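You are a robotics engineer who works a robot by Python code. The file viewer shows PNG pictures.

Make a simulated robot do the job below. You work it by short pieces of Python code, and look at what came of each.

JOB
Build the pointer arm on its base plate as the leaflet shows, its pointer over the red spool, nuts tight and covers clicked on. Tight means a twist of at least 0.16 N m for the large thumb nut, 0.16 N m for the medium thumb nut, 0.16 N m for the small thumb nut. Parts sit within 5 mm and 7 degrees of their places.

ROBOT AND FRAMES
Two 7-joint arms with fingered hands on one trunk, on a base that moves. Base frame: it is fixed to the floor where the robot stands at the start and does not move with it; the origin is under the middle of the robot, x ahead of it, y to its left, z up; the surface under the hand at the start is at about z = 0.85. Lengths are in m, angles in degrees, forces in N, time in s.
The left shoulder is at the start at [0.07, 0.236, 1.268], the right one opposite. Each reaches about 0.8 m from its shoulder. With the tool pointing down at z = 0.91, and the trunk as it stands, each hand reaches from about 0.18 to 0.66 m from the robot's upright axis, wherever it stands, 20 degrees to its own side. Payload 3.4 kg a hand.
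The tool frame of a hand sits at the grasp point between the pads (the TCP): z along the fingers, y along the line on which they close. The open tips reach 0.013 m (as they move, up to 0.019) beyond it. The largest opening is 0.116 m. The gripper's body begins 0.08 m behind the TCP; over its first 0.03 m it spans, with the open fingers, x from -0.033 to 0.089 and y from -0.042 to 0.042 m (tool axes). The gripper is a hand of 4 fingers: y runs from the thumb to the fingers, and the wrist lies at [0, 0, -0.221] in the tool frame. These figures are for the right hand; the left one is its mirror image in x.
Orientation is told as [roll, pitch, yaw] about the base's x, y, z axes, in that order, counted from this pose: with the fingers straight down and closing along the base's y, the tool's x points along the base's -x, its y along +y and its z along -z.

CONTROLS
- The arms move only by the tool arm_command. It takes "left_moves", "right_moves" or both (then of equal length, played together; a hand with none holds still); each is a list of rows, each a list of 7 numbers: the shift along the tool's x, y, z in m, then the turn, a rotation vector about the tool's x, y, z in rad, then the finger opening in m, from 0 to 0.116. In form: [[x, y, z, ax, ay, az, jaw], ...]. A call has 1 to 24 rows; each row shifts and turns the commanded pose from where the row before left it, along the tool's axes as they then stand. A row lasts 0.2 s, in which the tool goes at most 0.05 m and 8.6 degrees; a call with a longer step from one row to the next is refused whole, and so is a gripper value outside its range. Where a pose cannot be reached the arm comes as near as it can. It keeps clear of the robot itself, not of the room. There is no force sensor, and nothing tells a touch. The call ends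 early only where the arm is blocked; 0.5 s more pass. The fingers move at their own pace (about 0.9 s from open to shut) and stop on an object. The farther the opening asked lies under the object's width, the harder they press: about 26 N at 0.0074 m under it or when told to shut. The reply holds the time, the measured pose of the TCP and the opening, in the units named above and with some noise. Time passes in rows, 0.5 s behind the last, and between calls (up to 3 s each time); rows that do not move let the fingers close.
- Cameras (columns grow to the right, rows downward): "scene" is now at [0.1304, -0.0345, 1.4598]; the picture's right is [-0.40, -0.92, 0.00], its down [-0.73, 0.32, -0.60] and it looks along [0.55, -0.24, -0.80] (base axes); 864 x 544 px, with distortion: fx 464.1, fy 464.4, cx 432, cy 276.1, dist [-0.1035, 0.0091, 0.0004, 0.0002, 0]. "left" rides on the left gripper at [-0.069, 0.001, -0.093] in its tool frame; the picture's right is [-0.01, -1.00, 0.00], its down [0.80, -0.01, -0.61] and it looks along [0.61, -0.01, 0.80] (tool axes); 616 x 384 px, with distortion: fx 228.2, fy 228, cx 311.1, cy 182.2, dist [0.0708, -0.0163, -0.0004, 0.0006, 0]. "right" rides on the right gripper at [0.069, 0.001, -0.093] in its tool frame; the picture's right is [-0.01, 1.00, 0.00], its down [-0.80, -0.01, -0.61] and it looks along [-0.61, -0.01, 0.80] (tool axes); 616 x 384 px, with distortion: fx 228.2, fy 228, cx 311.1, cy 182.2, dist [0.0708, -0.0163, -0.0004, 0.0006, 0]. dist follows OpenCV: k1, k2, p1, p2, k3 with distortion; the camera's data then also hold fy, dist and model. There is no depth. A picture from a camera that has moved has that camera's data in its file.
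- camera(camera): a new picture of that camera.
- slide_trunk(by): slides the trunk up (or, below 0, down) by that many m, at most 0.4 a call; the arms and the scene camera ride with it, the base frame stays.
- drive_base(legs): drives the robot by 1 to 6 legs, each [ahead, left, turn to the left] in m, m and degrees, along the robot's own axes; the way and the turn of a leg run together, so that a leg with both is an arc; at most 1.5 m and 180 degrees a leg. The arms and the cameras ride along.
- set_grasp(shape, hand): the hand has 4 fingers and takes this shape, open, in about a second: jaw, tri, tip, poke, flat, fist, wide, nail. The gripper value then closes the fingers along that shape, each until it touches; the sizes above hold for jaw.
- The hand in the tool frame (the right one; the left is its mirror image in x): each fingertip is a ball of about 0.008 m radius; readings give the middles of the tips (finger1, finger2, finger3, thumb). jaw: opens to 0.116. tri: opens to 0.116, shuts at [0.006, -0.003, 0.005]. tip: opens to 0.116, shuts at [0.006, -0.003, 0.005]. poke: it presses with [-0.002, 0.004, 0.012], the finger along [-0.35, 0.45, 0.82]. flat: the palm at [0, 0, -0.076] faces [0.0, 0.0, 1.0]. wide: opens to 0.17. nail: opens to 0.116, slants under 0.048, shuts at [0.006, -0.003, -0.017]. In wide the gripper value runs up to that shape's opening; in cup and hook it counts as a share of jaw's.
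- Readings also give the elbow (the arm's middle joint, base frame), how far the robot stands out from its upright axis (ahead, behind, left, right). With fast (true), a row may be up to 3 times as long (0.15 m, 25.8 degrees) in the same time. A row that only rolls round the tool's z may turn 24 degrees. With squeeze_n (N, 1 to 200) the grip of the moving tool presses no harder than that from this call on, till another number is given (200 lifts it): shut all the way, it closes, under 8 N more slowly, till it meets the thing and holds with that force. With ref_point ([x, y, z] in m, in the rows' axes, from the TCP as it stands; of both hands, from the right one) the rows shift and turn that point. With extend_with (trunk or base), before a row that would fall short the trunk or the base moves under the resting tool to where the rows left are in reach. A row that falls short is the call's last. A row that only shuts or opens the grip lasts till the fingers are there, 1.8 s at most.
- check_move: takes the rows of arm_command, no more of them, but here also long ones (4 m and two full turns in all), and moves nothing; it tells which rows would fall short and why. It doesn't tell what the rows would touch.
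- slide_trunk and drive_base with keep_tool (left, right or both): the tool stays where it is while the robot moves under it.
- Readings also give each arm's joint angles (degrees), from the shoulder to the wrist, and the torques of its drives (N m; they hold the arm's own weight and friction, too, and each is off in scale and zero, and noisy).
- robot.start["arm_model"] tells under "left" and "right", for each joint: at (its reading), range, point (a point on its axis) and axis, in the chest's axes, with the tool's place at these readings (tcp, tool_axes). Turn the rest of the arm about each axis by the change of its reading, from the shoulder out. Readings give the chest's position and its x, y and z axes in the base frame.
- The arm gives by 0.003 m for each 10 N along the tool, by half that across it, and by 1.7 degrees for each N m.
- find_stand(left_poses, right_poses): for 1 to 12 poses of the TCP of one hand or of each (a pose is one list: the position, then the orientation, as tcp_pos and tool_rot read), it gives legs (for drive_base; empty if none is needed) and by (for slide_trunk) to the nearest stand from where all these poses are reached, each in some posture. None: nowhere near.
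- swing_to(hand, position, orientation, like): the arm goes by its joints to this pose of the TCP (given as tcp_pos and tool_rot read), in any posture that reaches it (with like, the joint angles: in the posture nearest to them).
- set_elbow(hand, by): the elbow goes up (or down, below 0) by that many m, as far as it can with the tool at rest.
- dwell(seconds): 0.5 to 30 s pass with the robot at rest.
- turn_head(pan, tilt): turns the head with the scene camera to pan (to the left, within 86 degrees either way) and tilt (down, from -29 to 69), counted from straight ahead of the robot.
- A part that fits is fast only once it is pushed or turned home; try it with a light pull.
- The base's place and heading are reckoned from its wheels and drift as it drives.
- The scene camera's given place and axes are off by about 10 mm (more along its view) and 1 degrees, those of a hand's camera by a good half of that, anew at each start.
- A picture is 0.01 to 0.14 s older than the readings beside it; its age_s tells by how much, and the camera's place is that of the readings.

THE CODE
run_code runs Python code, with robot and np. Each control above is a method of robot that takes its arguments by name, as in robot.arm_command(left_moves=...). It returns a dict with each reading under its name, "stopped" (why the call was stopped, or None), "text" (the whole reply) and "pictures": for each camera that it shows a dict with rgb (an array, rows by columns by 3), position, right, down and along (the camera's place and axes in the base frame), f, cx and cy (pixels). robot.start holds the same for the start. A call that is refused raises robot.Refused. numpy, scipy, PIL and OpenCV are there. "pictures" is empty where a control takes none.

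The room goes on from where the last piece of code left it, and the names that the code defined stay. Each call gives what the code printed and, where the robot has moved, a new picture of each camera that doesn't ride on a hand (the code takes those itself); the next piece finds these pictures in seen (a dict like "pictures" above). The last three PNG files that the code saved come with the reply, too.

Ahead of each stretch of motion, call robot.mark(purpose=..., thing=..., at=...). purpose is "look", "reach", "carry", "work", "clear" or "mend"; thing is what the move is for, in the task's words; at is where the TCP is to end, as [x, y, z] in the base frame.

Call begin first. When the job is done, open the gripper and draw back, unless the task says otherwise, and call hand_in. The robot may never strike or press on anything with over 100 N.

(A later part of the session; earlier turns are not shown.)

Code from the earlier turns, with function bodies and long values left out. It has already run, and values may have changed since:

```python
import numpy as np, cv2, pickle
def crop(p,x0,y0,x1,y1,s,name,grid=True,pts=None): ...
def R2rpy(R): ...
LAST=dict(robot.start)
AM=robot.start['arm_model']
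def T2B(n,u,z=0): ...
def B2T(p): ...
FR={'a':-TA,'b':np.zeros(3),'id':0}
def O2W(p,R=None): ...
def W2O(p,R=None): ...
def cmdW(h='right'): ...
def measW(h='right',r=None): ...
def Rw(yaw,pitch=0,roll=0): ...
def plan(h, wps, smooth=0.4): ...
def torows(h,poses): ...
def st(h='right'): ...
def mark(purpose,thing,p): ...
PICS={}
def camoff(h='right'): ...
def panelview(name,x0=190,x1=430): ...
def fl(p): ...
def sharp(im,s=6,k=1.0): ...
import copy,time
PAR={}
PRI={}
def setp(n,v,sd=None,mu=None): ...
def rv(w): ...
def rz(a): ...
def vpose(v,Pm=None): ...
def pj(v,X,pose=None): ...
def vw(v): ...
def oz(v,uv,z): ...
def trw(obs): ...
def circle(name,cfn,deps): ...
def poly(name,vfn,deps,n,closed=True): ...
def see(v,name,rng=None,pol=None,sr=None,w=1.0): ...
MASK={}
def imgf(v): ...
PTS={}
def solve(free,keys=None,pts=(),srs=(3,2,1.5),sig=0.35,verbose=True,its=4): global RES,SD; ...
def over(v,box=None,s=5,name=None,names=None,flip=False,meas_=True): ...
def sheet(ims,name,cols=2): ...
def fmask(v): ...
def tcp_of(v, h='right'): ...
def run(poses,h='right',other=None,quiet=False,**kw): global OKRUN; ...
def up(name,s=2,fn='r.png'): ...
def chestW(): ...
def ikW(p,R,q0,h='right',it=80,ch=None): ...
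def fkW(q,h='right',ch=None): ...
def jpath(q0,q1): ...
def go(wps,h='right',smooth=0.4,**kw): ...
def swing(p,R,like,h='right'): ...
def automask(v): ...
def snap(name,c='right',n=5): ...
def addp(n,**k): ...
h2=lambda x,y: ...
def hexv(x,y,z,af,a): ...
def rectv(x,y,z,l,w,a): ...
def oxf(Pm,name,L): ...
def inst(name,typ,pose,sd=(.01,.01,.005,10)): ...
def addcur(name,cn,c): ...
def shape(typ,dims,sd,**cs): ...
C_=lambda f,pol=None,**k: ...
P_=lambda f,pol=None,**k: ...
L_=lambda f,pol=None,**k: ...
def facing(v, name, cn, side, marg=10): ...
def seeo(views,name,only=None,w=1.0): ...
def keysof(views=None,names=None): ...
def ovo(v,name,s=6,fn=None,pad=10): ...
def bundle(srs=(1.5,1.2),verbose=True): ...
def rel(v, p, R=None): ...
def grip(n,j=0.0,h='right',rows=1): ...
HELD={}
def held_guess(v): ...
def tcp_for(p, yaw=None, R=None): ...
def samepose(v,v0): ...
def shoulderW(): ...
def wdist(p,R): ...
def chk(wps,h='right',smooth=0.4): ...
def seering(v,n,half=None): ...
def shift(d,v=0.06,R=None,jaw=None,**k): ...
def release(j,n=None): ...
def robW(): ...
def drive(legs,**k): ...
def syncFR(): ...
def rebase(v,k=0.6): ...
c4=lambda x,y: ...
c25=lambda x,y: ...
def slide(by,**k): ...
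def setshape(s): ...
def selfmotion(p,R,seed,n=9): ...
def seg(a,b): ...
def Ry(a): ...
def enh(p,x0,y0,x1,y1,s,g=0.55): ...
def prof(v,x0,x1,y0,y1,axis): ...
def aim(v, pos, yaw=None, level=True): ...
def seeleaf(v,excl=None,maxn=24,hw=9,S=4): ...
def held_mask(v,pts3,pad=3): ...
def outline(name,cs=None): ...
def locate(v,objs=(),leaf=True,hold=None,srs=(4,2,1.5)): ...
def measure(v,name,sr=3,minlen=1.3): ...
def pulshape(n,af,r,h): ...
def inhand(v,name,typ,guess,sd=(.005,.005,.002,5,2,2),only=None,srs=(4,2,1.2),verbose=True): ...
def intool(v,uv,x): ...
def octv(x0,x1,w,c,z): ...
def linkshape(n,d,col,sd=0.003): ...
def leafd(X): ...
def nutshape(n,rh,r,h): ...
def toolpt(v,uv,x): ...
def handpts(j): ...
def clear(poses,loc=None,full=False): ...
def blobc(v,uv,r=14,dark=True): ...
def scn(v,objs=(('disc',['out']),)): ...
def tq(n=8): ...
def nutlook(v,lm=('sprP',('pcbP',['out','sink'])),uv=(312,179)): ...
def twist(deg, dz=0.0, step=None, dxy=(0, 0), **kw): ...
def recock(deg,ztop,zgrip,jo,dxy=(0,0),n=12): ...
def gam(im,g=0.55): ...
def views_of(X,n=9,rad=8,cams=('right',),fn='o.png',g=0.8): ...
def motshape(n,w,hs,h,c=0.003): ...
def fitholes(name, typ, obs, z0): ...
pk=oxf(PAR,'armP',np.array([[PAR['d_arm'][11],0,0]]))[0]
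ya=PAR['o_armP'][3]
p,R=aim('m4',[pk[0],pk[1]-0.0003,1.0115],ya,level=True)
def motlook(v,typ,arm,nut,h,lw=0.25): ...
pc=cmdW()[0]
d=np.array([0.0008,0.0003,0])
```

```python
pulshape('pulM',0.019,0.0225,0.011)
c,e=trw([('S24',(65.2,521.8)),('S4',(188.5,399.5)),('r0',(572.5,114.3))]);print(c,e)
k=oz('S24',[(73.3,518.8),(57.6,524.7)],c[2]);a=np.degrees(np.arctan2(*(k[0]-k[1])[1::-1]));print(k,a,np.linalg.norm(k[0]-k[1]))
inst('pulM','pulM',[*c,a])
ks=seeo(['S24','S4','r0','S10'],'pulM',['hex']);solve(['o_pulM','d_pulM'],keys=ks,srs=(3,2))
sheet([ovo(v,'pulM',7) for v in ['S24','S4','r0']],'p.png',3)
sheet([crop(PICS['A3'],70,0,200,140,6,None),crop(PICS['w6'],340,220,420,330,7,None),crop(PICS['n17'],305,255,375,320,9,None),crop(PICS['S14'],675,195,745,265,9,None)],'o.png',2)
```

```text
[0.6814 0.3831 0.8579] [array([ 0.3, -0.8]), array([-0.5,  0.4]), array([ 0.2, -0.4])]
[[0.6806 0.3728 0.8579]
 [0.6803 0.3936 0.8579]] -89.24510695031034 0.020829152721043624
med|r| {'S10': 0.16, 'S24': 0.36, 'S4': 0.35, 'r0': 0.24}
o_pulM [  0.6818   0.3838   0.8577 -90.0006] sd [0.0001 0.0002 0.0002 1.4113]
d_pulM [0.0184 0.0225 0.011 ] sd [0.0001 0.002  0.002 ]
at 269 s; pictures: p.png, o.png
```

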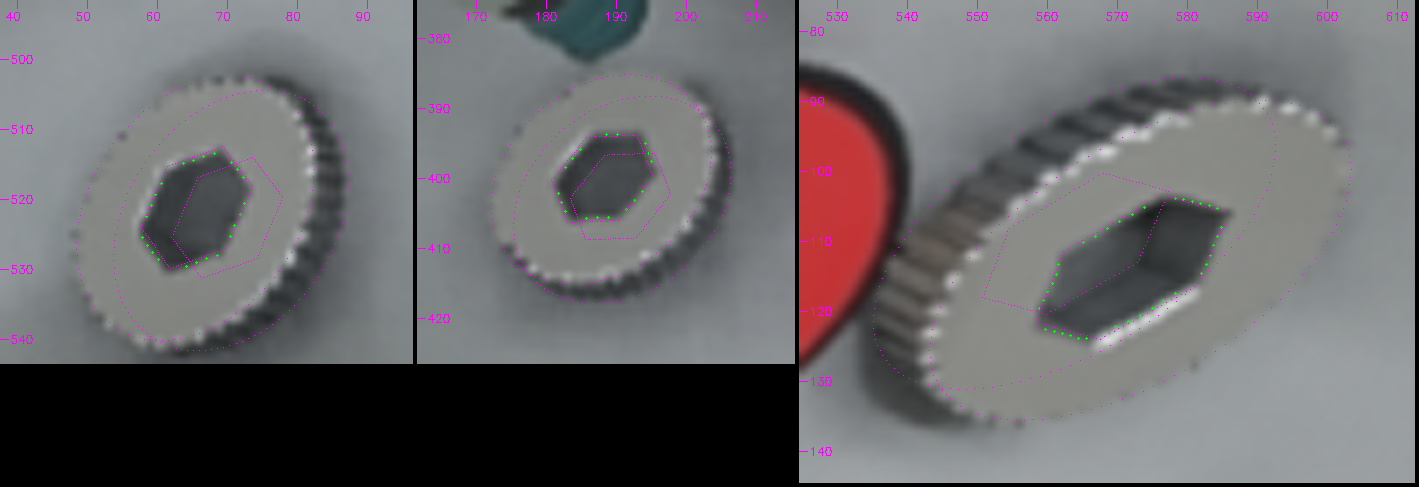

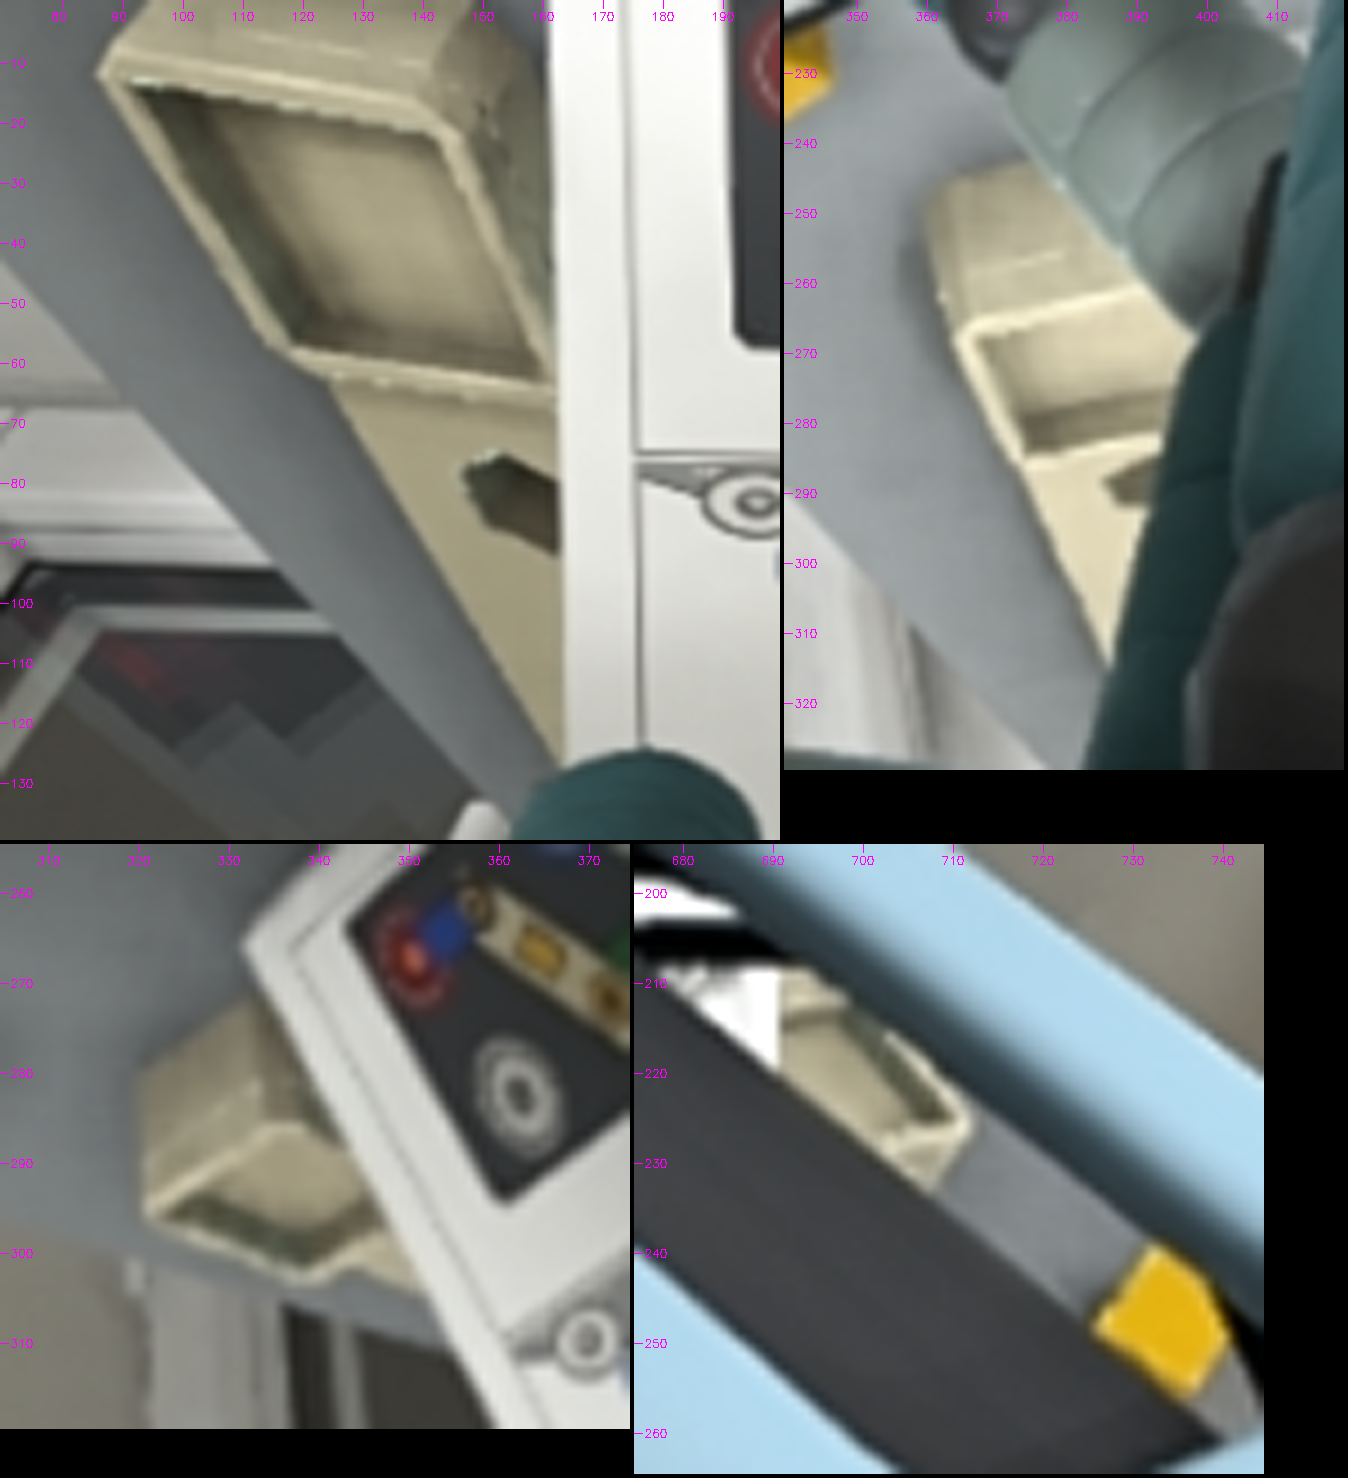

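```python
cA,e=trw([('A3',(90.5,13.3)),('w6',(365.8,267.5)),('n17',(322.3,295.5)),('S14',(710,225.7))]);print(cA,e)
cB,e=trw([('A3',(118,57)),('w6',(374,285)),('n17',(339.5,301.5))]);print(cB,e)
cC,e=trw([('A3',(142.5,22.5)),('n17',(335,286.5))]);print(cC,e)
z=cA[2];print(oz('A3',[(90.5,13.3),(118,57),(142.5,22.5),(160,63)],z));print('edge',oz('A3',[(125,64),(163,127)],z-0.007),'hole',oz('A3',[(159,84)],z-0.007))
print(LAST['chest position'],LAST['robot x, y, heading'])
```

```text
[ 0.7368 -0.6901  0.8724] [array([ 0.2, -0.8]), array([-0.1, -0.4]), array([0.1, 0.1]), array([ 0.1, -0.4])]
[ 0.7731 -0.6951  0.8722] [array([1.1, 0.7]), array([-0.1, -0.8]), array([-0.3,  0.5])]
[ 0.7415 -0.6549  0.8726] [array([-1.9, -1.7]), array([0.9, 0. ])]
[[ 0.7373 -0.6907  0.8724]
 [ 0.7723 -0.6954  0.8724]
 [ 0.7428 -0.6543  0.8724]
 [ 0.777  -0.6605  0.8724]]
edge [[ 0.7836 -0.6998  0.8654]
 [ 0.8702 -0.7129  0.8654]] hole [ 0.8052 -0.6801  0.8654]
[0.3073, -0.0013, 1.2477] [0.3038, 0.0002, -8.7]
at 269 s; pictures: none, as the robot has not moved
```

```python
def stand(n,u,h,z=1.25):
    cp0,cR0=chestW();(n0,u0),h0=robW();A=rz(h-h0)
    return (A@(cp0-[n0,u0,0])+[n,u,0])*[1,1,0]+[0,0,z],A@cR0
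def tryst(b,poses,z=1.25):
    ch=stand(*b,z);S=ch[0]+ch[1]@np.array([0.0668,-0.2347,0.0005]);print('stand',b,'S',S.round(3))
    for nm,p,R in poses:
        R=Rw(R) if np.isscalar(R) else R;w=np.array(p)-0.2214*R[:,2]-S;az=np.degrees(np.arctan2(w[1],w[0]))-b[2]
        q,e=ik_fix(p,R,ch)
        print('  %-8s d %.3f hor %.3f az %4.0f'%(nm,np.linalg.norm(w),np.linalg.norm(w[:2]),az),q.round(0),'e %.4f'%e)
def ik_fix(p,R,ch,q1=80):
    best=None
    for q7 in (-120,0,120):
        q,e=ikW(p,R,[q1,60,-92,90,-92,78,q7],it=14,ch=ch)
        if e>1e-4:
            for k in range(3):q,e=ikW(p,R,q,it=14,ch=ch)
        if best is None or e<best[1]-1e-5:best=(q,e)
    return best
ep=oxf(PAR,'armP',np.array([[PAR['d_arm'][3],0,0]]))[0];print(ep,robW())
for b in [(0.275,0.115,20),(0.29,0.14,15),(0.28,0.10,25)]:
    tryst(b,[('pulM',[0.682,0.384,0.863],90),('elbow',[ep[0],ep[1],0.97],89),('elbowH',[ep[0],ep[1],1.02],89)])
```

```text
[ 0.5691 -0.5611  0.9549] (array([0.2981, 0.0447]), np.float64(0.31019923482106826))
stand (0.275, 0.115, 20) S [ 0.421 -0.083  1.251]
  pulM     d 0.560 hor 0.535 az   41 [  70.  -17.  -95.   41. -104.   77.   81.] e 0.0000
  elbow    d 0.504 hor 0.501 az  -93 [  80.  128. -102.   71.  -77.   74.  -39.] e 0.0000
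  elbowH   d 0.501 hor 0.501 az  -93 [ 79. 130. -93.  72. -80.  82. -38.] e 0.0000
stand (0.29, 0.14, 15) S [ 0.418 -0.07   1.251]
  pulM     d 0.551 hor 0.525 az   45 [  69.  -17.  -96.   48. -106.   77.   83.] e 0.0000
  elbow    d 0.517 hor 0.514 az  -88 [  80.  120. -101.   65.  -77.   75.  -42.] e 0.0000
  elbowH   d 0.514 hor 0.514 az  -88 [ 79. 123. -91.  67. -81.  83. -41.] e 0.0000
stand (0.28, 0.1, 25) S [ 0.443 -0.084  1.251]
  pulM     d 0.552 hor 0.526 az   38 [  70.  -11.  -95.   47. -104.   77.   86.] e 0.0000
  elbow    d 0.497 hor 0.493 az -100 [  80.  137. -104.   74.  -77.   73.  -40.] e 0.0000
  elbowH   d 0.493 hor 0.493 az -100 [ 79. 139. -95.  75. -78.  81. -40.] e 0.0000
at 269 s; pictures: none, as the robot has not moved
```

```python
def goto(n,u,h):
    (n0,u0),h0=robW();th=h-h0;d=rz(-(h0+th/2))[:2,:2]@np.array([n-n0,u-u0])/np.sinc(th/360)
    return drive([[float(d[0]),float(d[1]),float(th)]])
def refr(v,objs=(('disc',['out']),)):
    # find the base's true place from a scene picture
    snap(v,'scene');f='fr%d'%FR['id'];f0=PAR[f].copy()
    for it,sr in enumerate((8,4,2)):
        ks=[]
        for o in objs:ks+=seeo(v,*o) if isinstance(o,tuple) else seeo(v,o)
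        lp=seeleaf(v,S=sr+2);solve([f]+(['v_'+v] if it==2 else []),keys=ks,pts=lp,srs=(sr,max(1.5,sr/2)),verbose=False)
    print('frame',PAR[f]-f0,SD[f],'leaf',len(lp),'v',(PAR['v_'+v]*1000).round(1),{k[1]:round(float(np.median(np.abs(x))),2) for k,x in RES.items() if len(x)>8});syncFR();print(robW())
p0=cmdW()[0]
mark('clear','large motor',[0.60,-0.33,1.06])
release(0.056)
go([(p0+[0,0,0.05],Rw(86),None,0.15),([0.60,-0.32,1.06],Rw(80),0.05,0.15)])
mark('reach','medium pulley',[0.682,0.384,0.863])
goto(0.285,0.125,20)
refr('S25')
```

```text
right t=272.4 W [ 0.6    -0.3191  1.0571] [-0.2  0.  80.2] err mm [-0.   0.9 -2.9] deg [-0.03 -0.2   0.21] op 0.0495 q [82.8, 105.0, -76.3, 138.3, -83.9, 92.9, 43.6] tq [2.95, 0.34, 5.1, -1.12, 0.12, 0.11, 0.13] chest z 1.2493
(array([0.2884, 0.1282]), np.float64(19.71019923482107))
right t=274.3 W [ 0.688  -0.1167  1.0572] [-0.1  0.1 99.5] err mm [-6.2 -1.2 -2.8] deg [-0.08 -0.12  0.11] op 0.0495 q [82.8, 105.0, -76.4, 138.2, -84.0, 92.9, 43.5] tq [3.14, 0.83, 5.1, -1.08, 0.05, 0.09, 0.1] chest z 1.2481
frame [ 0.0024 -0.0008  0.1583] [0.001  0.0012 0.0849] leaf 17 v [ 0.  -0.   0.1 -0.1 -0.3  0. ] {'disc.out': 0.08, 'pt': 0.02}
(array([0.2904, 0.1282]), np.float64(19.868525094895716))
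at 274 s; pictures: scene
```

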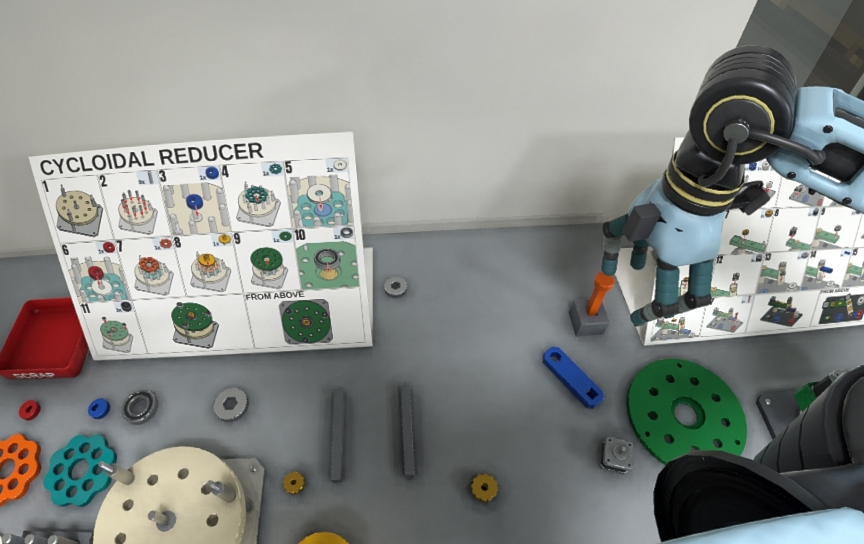

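```python
ks=seeo(['S25'],'pulM',['hex'])+keysof(['S24','S4','r0','S10'],['pulM']);solve(['o_pulM'],keys=ks,srs=(3,2))
m=PAR['o_pulM'].copy();hov=np.array([m[0],m[1],0.893])
mark('reach','medium pulley',[m[0],m[1],0.863])
go([([0.685,0.12,1.02],Rw(95),0.05),([0.682,0.35,0.955],Rw(90),0.046),(hov+[0,0,.02],None,0.046,0.15),(hov,None,0.046,0.1)])
snap('q1');up('q1')
```

```text
med|r| {'S10': 0.11, 'S24': 0.45, 'S25': 0.18, 'S4': 0.32, 'r0': 0.26}
o_pulM [  0.6818   0.3835   0.8579 -90.4185] sd [0.0001 0.0002 0.0002 1.3121]
right t=278.8 W [0.676  0.381  0.8915] [-0.2 -0.2 90.3] err mm [-5.8 -2.5 -1.5] deg [ 0.2  -0.2   0.27] op 0.0462 q [71.9, -8.7, -91.8, 60.8, -106.5, 82.0, 90.2] tq [12.4, -2.11, 5.2, 1.22, 0.12, 0.14, 0.04] chest z 1.2454
at 279 s; pictures: scene, r.png
```

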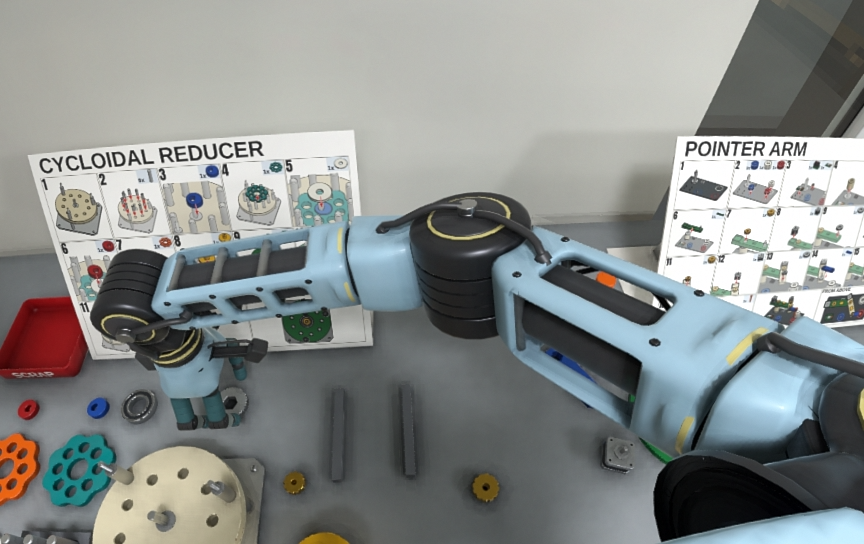

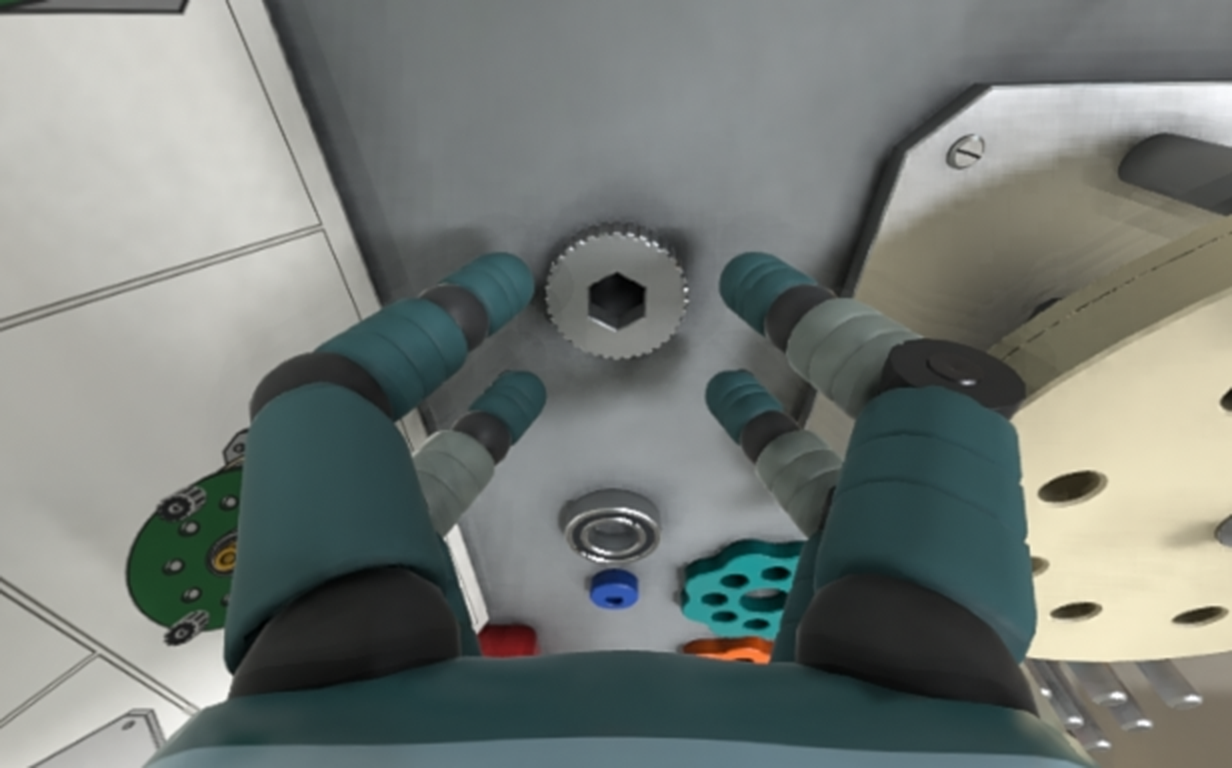

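```python
PRI['v_q1']=(np.zeros(6),np.array([.002,.002,.001,.0015,.0015,.0015]))
ks=seeo('q1','pulM',['hex','out']);solve(['v_q1'],keys=ks,srs=(8,4,2),verbose=False)
ks=seeo('q1','pulM',['hex','out','hl'])+seeo(['S25','r0'],'pulM',['hex','foot'])+keysof(['S24','S4','S10'],['pulM'])
solve(['v_q1','o_pulM','d_pulM'],keys=ks,srs=(2,1.5));print(PAR['v_q1']*1000)
t,R=tcp_of('q1');print(t,cmdW()[0],R.T@(PAR['o_pulM'][:3]-t))
sheet([ovo('q1','pulM',8),ovo('S25','pulM',10)],'o.png')
```

```text
med|r| {'S10': 0.1, 'S24': 0.39, 'S25': 0.19, 'S4': 0.27, 'q1': 0.26, 'r0': 0.27}
o_pulM [  0.6817   0.3834   0.8581 -89.8641] sd [0.0001 0.0001 0.0002 0.9385]
d_pulM [0.0183 0.0224 0.0105] sd [0.0001 0.0001 0.0002]
[ 0.2627 -0.4966  0.4061  0.07   -0.1642 -0.0321]
[0.6781 0.3819 0.8896] [0.6818 0.3835 0.893 ] [-0.0015 -0.0035  0.0315]
at 279 s; pictures: o.png
```

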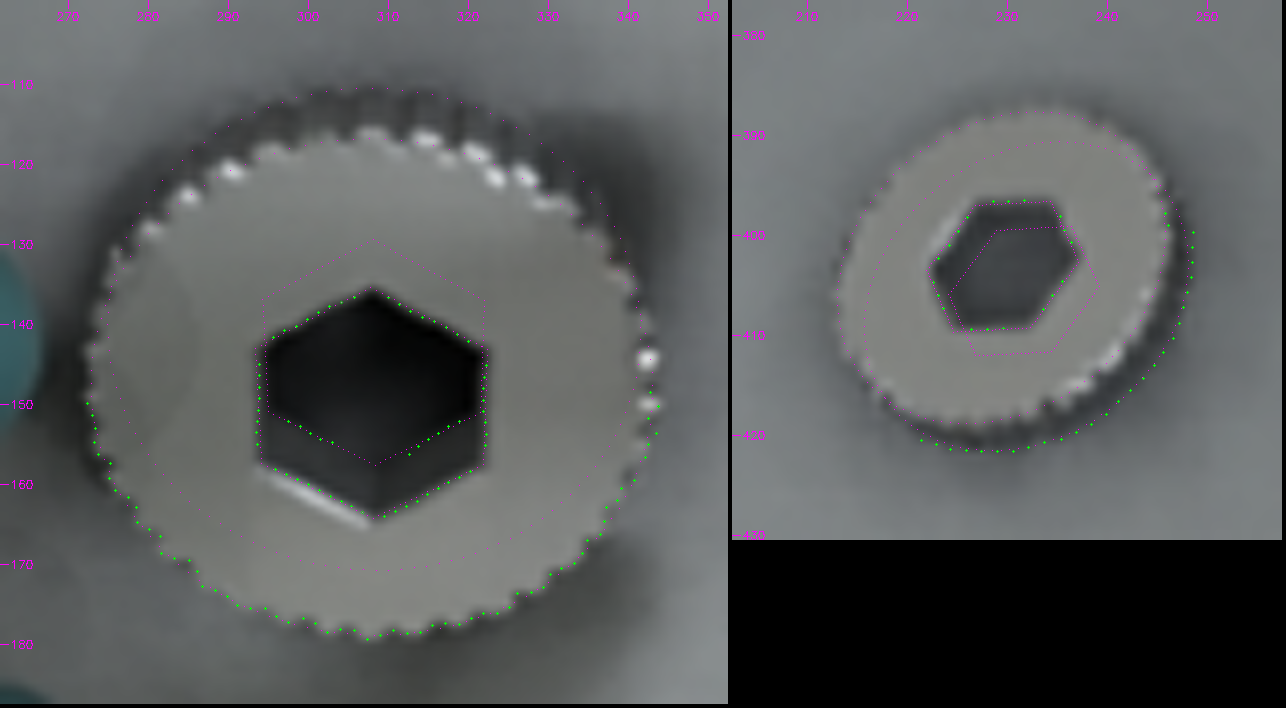

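```python
m=PAR['o_pulM'].copy()
p,R=rel('q1',[m[0],m[1],m[2]+0.0015],Rw(90));print(p-cmdW()[0],R2rpy(R))
go([(p+[0,0,.012],R,0.039,0.06),(p,R,0.039,0.03)],smooth=0.3)
print(LAST['right_fingertips'])
snap('q2');inhand('q2','H','pulM',list(m),sd=(.003,.003,.003,3,.3,.3),only=['hex','out','hl'],srs=(6,3,1.5))
over('q2',(240,110,385,235),6,'o.png',['H.hex','H.out','H.hl','H.foot']);
```

```text
[ 0.0036  0.0015 -0.03  ] [ 0.1946  0.0472 89.7146]
right t=280.5 W [0.6801 0.3827 0.8631] [-0.2  0.  89.8] err mm [-5.2 -2.3  0.1] deg [ 0.05 -0.39  0.05] op 0.0401 q [69.3, -11.0, -93.3, 54.7, -107.4, 78.9, 87.8] tq [9.41, -2.59, 3.67, 0.24, -0.02, -0.3, 0.05] chest z 1.2464
[[0.0187, 0.0272, 0.0036], [-0.0192, 0.0275, 0.0036], [-0.0189, -0.0266, 0.0037], [0.0183, -0.0281, 0.0039]]
in hand q2 tool xyz mm [ 0.86 -0.15  3.66] world [  0.6816   0.3818   0.86   -91.703   -0.3053  -0.1453] sd [0.0001 0.0003 0.0005 0.9515 0.2538 0.2626] res 0.28
at 280 s; pictures: scene, o.png
```

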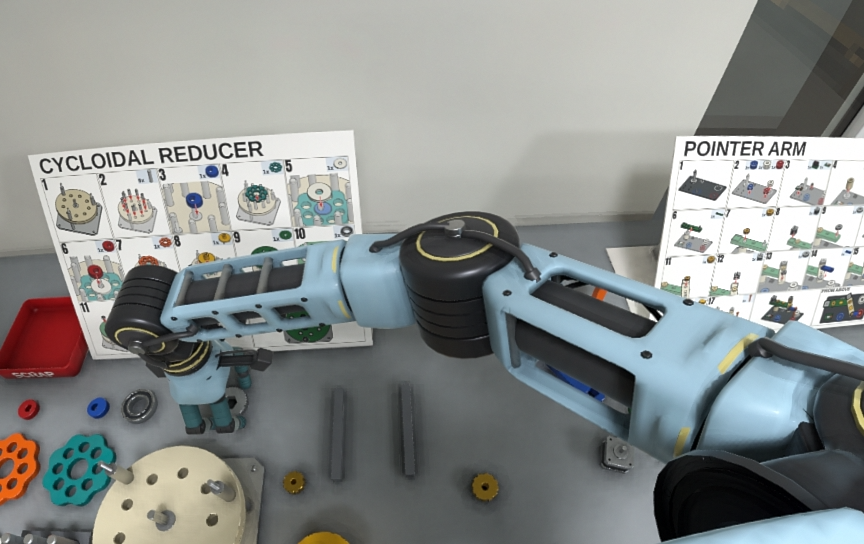

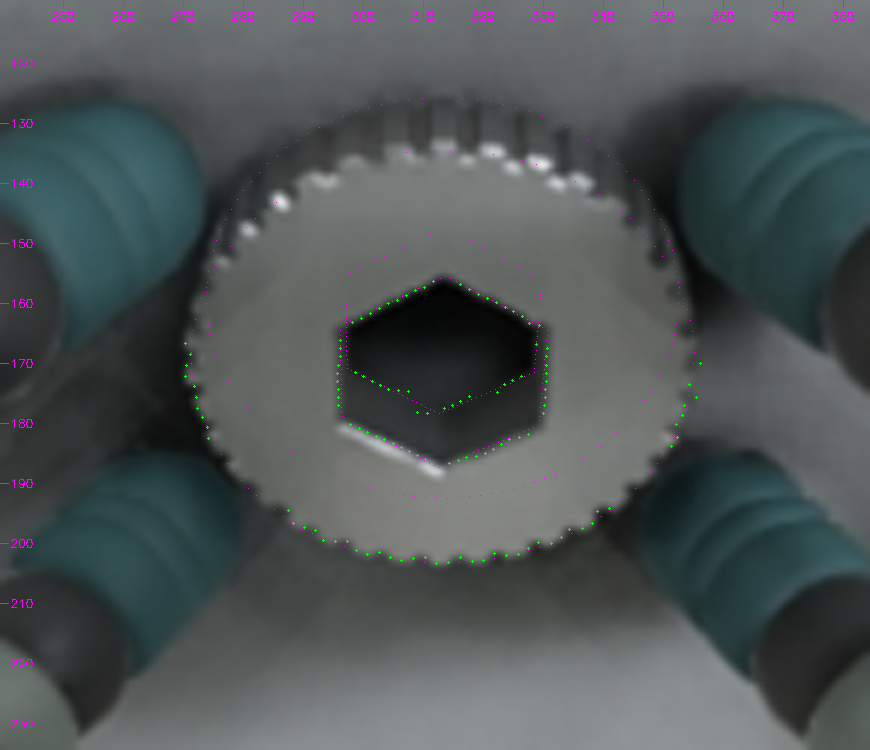

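```python
HS=copy.deepcopy(HELD)
print(PAR['d_pulL'])
for v in ['g2','g3','g4','g6','g7','g8','g9','g10']:
    r=PICS[v]['read'];print(v,r['right_opening'],np.array(r['right_fingertips']).round(4).tolist(),tcp_of(v)[0])
sheet([gam(crop(PICS[v],225,105,400,245,3,None),.8) for v in ['g2','g3','g4','g6','g7','g8','g9','g10','q2']],'o.png',3)
```

```text
[0.0242 0.0285 0.0106]
g2 0.0595 [[0.0189, 0.0383, 0.0045], [-0.0193, 0.038, 0.0042], [-0.0198, -0.0368, 0.0039], [0.0191, -0.0383, 0.0054]] [ 0.573  -0.0294  0.8625]
g3 0.0473 [[0.0185, 0.0328, 0.0051], [-0.0192, 0.0331, 0.0056], [-0.0184, -0.0303, 0.0048], [0.0187, -0.0311, 0.0048]] [ 0.573  -0.0294  0.8625]
g4 0.0402 [[0.0192, 0.0296, 0.0042], [-0.0192, 0.0293, 0.004], [-0.0188, -0.0261, 0.0041], [0.0195, -0.027, 0.0033]] [ 0.5754 -0.0327  0.8898]
g6 0.0591 [[0.0191, 0.0295, -0.0062], [-0.0187, 0.0281, -0.0048], [-0.0191, -0.0277, -0.0073], [0.0188, -0.031, -0.0081]] [ 0.6316 -0.26    0.927 ]
g7 0.0539 [[0.0187, 0.0341, 0.0041], [-0.0195, 0.0346, 0.0043], [-0.0193, -0.0346, 0.0055], [0.0194, -0.0349, 0.0041]] [ 0.6313 -0.2587  0.8733]
g8 0.0403 [[0.0191, 0.0286, 0.0045], [-0.0182, 0.0271, 0.0043], [-0.0189, -0.026, 0.004], [0.0184, -0.0271, 0.0044]] [ 0.6314 -0.2588  0.8728]
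g9 0.0397 [[0.0191, 0.0286, 0.0045], [-0.0182, 0.0271, 0.0043], [-0.0189, -0.026, 0.004], [0.0184, -0.0271, 0.0044]] [ 0.573  -0.422   0.9701]
g10 0.0397 [[0.0191, 0.0286, 0.0045], [-0.0182, 0.0271, 0.0043], [-0.0189, -0.026, 0.004], [0.0184, -0.0271, 0.0044]] [ 0.5727 -0.4203  0.9563]
at 280 s; pictures: o.png
```

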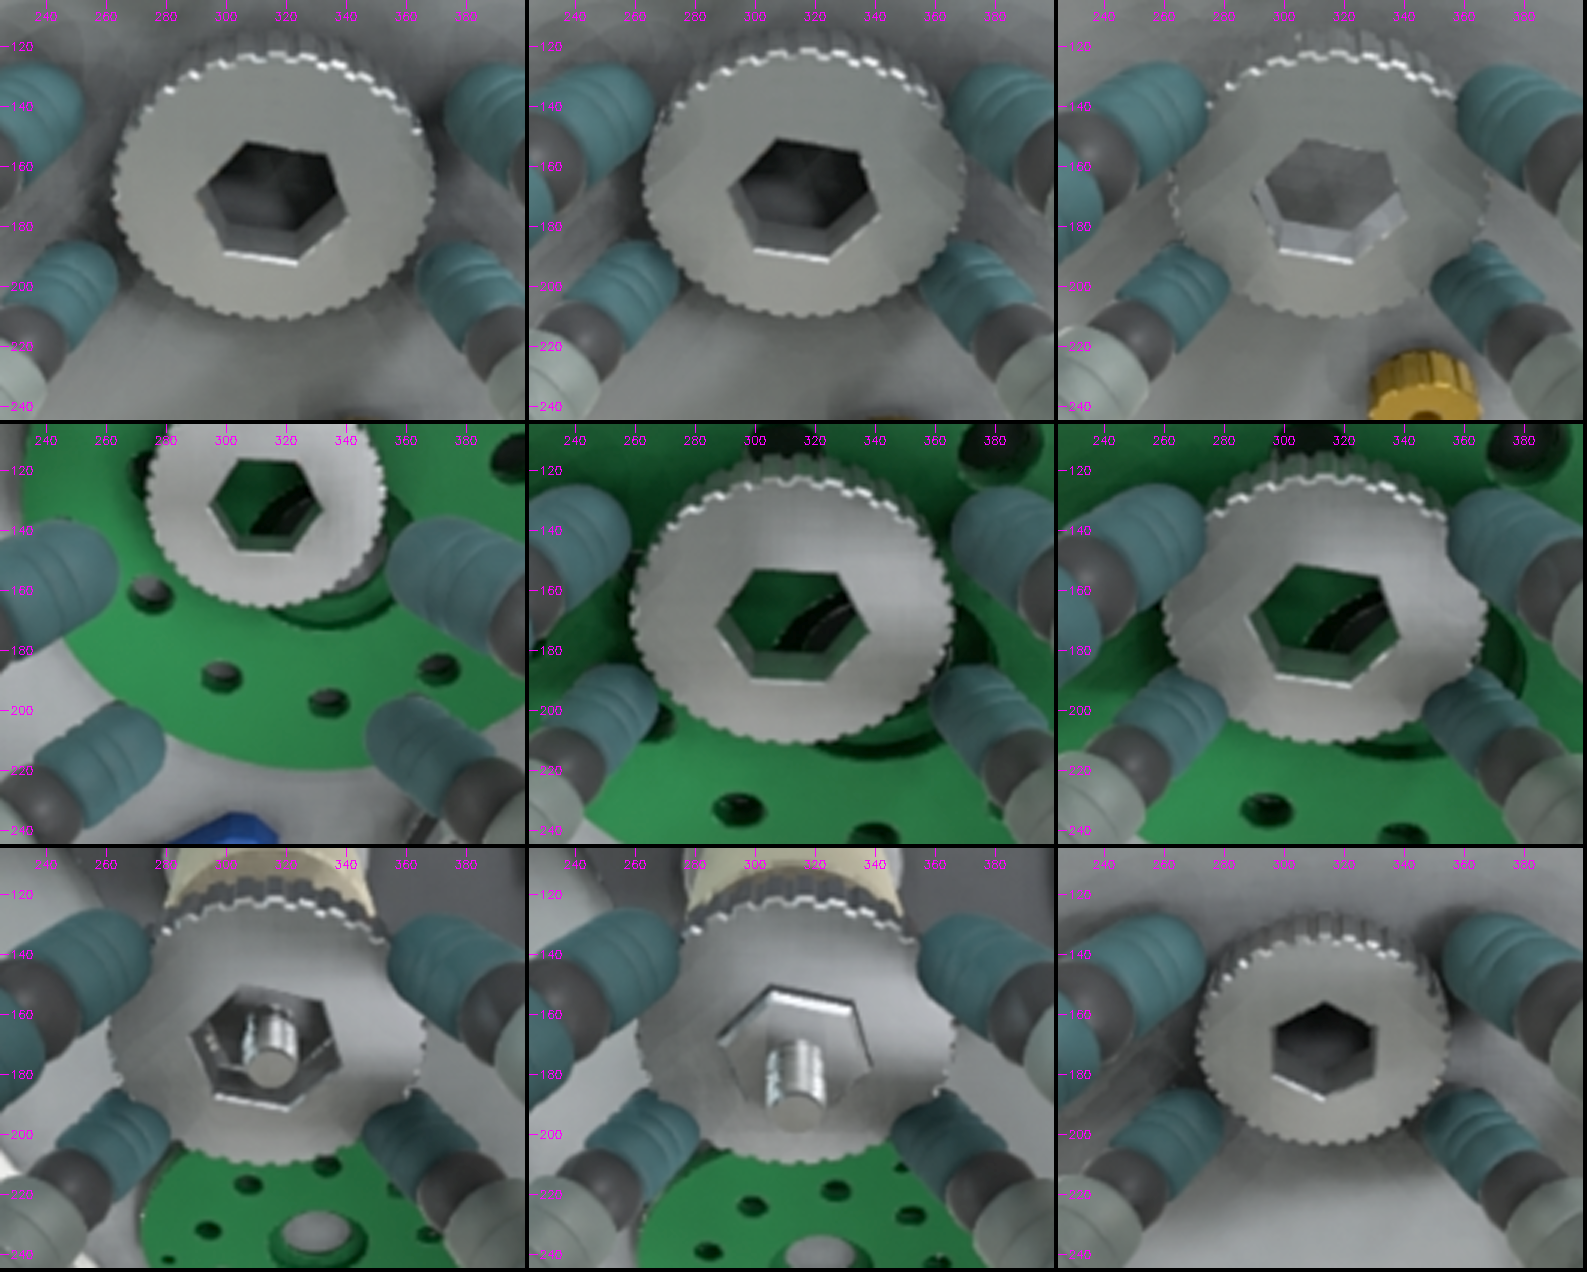

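```python
HELD.update(HS)
grip(6)
snap('q3')
shift([0,0,-0.0015],0.015)
print(LAST['right_fingertips'])
snap('q4');inhand('q4','H','pulM',held_guess('q4'),sd=(.002,.002,.002,5,1,1),only=['hex','out','hl'],srs=(4,2,1.5))
sheet([crop(PICS['q3'],240,110,385,235,5,None),over('q4',(240,110,385,235),5,None,['H.hex','H.out','H.hl'])],'o.png')
```

```text
right t=281.4 W [0.68   0.3832 0.8635] [-0.2  0.  89.8] err mm [-5.3 -1.8  0.5] deg [ 0.05 -0.39  0.05] op 0.0299 q [69.4, -11.0, -93.3, 54.9, -107.5, 79.0, 87.9] tq [8.77, -1.45, 2.63, 0.76, 0.2, 0.18, 0.06] chest z 1.2463
 tips [[0.0196, 0.0244, 0.005], [-0.0194, 0.0243, 0.0041], [-0.0196, -0.0226, 0.0056], [0.0179, -0.022, 0.005]]
right t=282.1 W [0.6783 0.3841 0.862 ] [-0.1 -0.1 89.8] err mm [-7.1 -0.9  0.5] deg [ 0.15 -0.3   0.05] op 0.0283 q [69.3, -11.0, -93.3, 54.8, -107.4, 78.8, 87.9] tq [8.59, -1.59, 2.51, -0.28, -0.1, 0.23, 0.01] chest z 1.2463
[[0.019, 0.0224, 0.0045], [-0.018, 0.0201, 0.004], [-0.0189, -0.0201, 0.0036], [0.0191, -0.0194, 0.0031]]
in hand q4 tool xyz mm [0.94 0.85 2.66] world [  0.6806   0.3827   0.8598 -91.0198  -1.1701  -0.4626] sd [0.0001 0.0003 0.0004 0.9018 0.3888 0.4583] res 0.18
at 282 s; pictures: scene, o.png
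```

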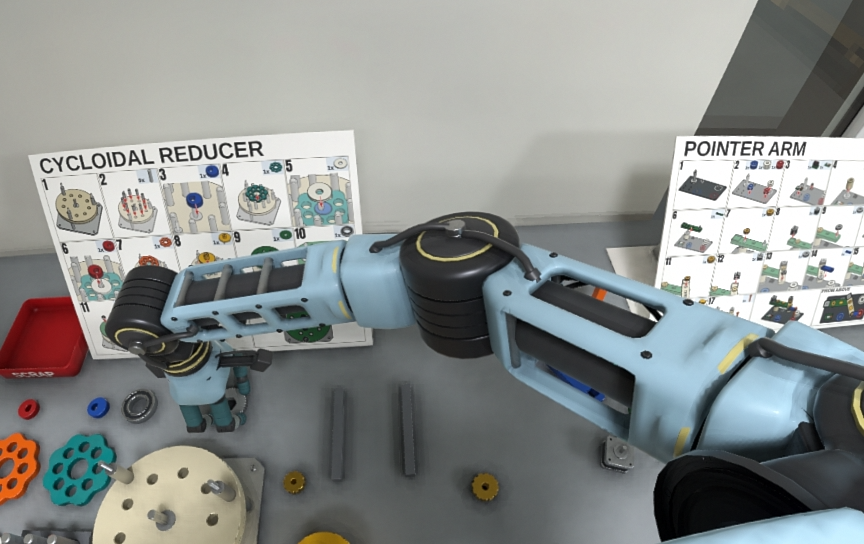

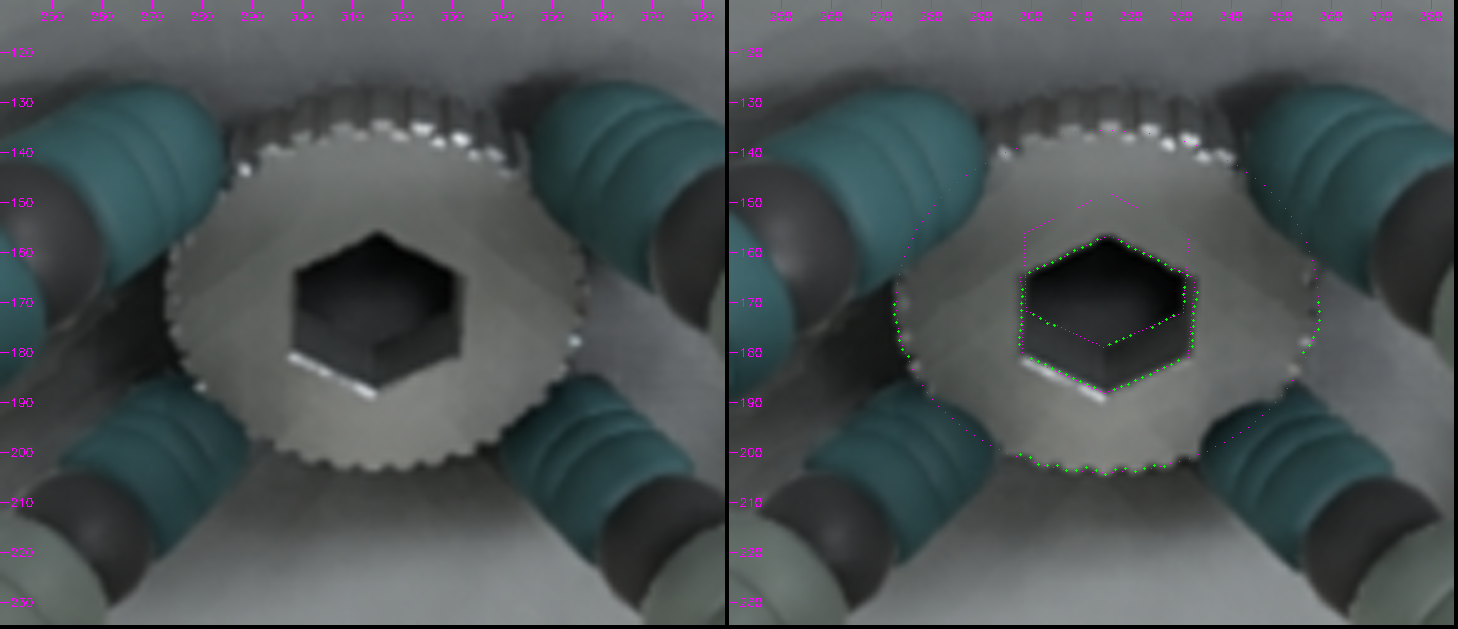

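```python
p0=cmdW()[0];pT=np.array([ep[0],ep[1],1.017])
wps=[(p0+[0,0,.03],None,None,0.08),([0.683,0.17,0.94],Rw(90)),([0.685,-0.07,0.985],None),([0.668,-0.33,1.03],None),([0.615,-0.525,1.03],Rw(88.8)),(pT,None,None,0.1)]
clear(plan('right',wps));mark('carry','medium pulley',[ep[0],ep[1],0.969])
go(wps)
snap('q5');up('q5')
```

```text
min leaf 0.101 wall 0.252
right t=290.6 W [ 0.5645 -0.5631  1.0137] [-0.1  0.  89. ] err mm [-4.6 -2.1 -3.3] deg [-0.   -0.1   0.17] op 0.0252 q [85.2, 131.3, -93.4, 69.6, -84.6, 84.4, -41.3] tq [-4.13, 0.38, 6.04, -0.66, 0.12, 0.02, 0.12] chest z 1.2503
at 291 s; pictures: scene, r.png
```

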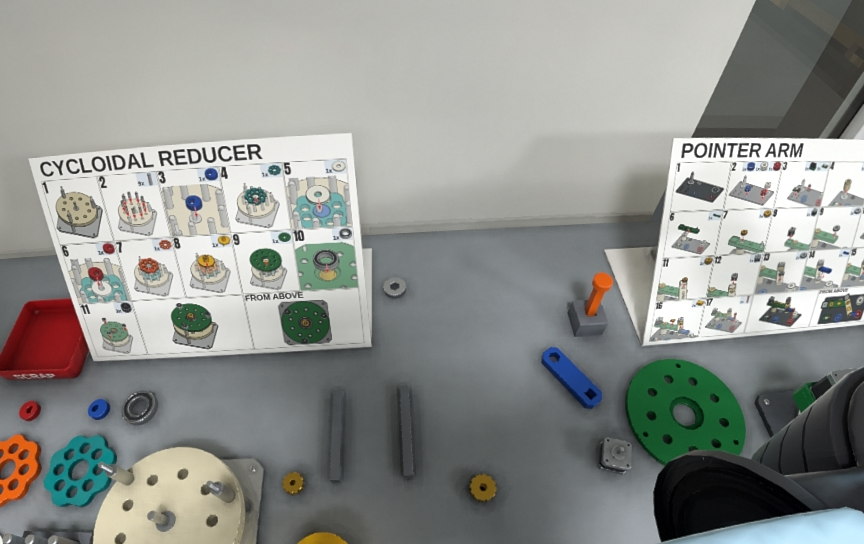

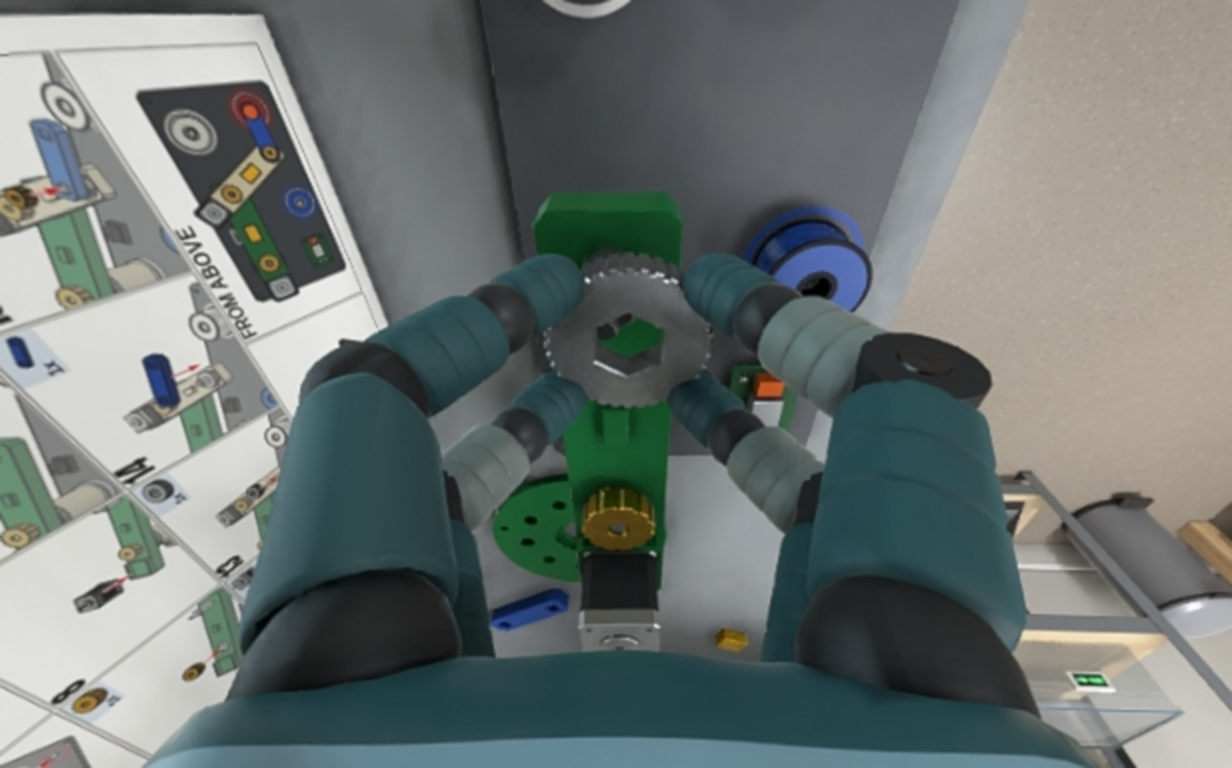

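```python
PRI['v_q5']=(np.zeros(6),np.array([.002,.002,.002,.002,.002,.002]))
inhand('q5','H','pulM',held_guess('q5'),sd=(.002,.002,.002,8,1.5,1.5),only=['hex','out'],srs=(4,2,1.5))
locate('q5',['spbP'],hold=3)
mk=held_mask('q5',outline('H'),3);base=MASK['q5'].copy();MASK['q5']=base|mk
PRI['o_armP']=(np.array([0.5722,-0.4209,0.9557,-91,0,0]),np.array([.0003,.0003,.0005,1,.4,.3]))
see('q5','armP.top',None,None);ks=[('q5','armP.top')]
solve(['o_armP'],keys=ks,srs=(4,2))
MASK['q5']=base;inhand('q5','H','pulM',held_guess('q5'),sd=(.002,.002,.002,8,1.5,1.5),only=['hex','out'],srs=(2,1.5))
ep=oxf(PAR,'armP',np.array([[PAR['d_arm'][3],0,0]]))[0];print(ep)
over('q5',(250,85,380,230),7,'o.png',['H.hex','H.out','H.hl','armP.top','armP.stud','armP.ph']);
```

```text
in hand q5 tool xyz mm [0.58 0.2  3.93] world [  0.5669  -0.5636   1.0087 -93.5012  -1.2385   0.2498] sd [0.0001 0.0004 0.0006 1.2665 0.6604 0.859 ] res 0.24
q5 leaf pts 24 corr [-2.1 -0.1  1.2 -2.9  0.6 -0.4] sd [0.37 0.27 0.16 1.   1.01 0.65] res {'spbP.lab': 0.08, 'pt': 0.07}
med|r| {'q5': 0.26}
o_armP [  0.5725  -0.4212   0.9555 -90.3113  -0.0952   0.0308] sd [0.0002 0.0002 0.0003 0.0903 0.2022 0.2887]
in hand q5 tool xyz mm [0.43 0.21 4.17] world [  0.5648  -0.5642   1.0095 -93.4785  -1.2456   0.6051] sd [0.0001 0.0004 0.0006 1.264  0.665  0.8657] res 0.25
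[ 0.5717 -0.5617  0.9557]
at 291 s; pictures: o.png
```

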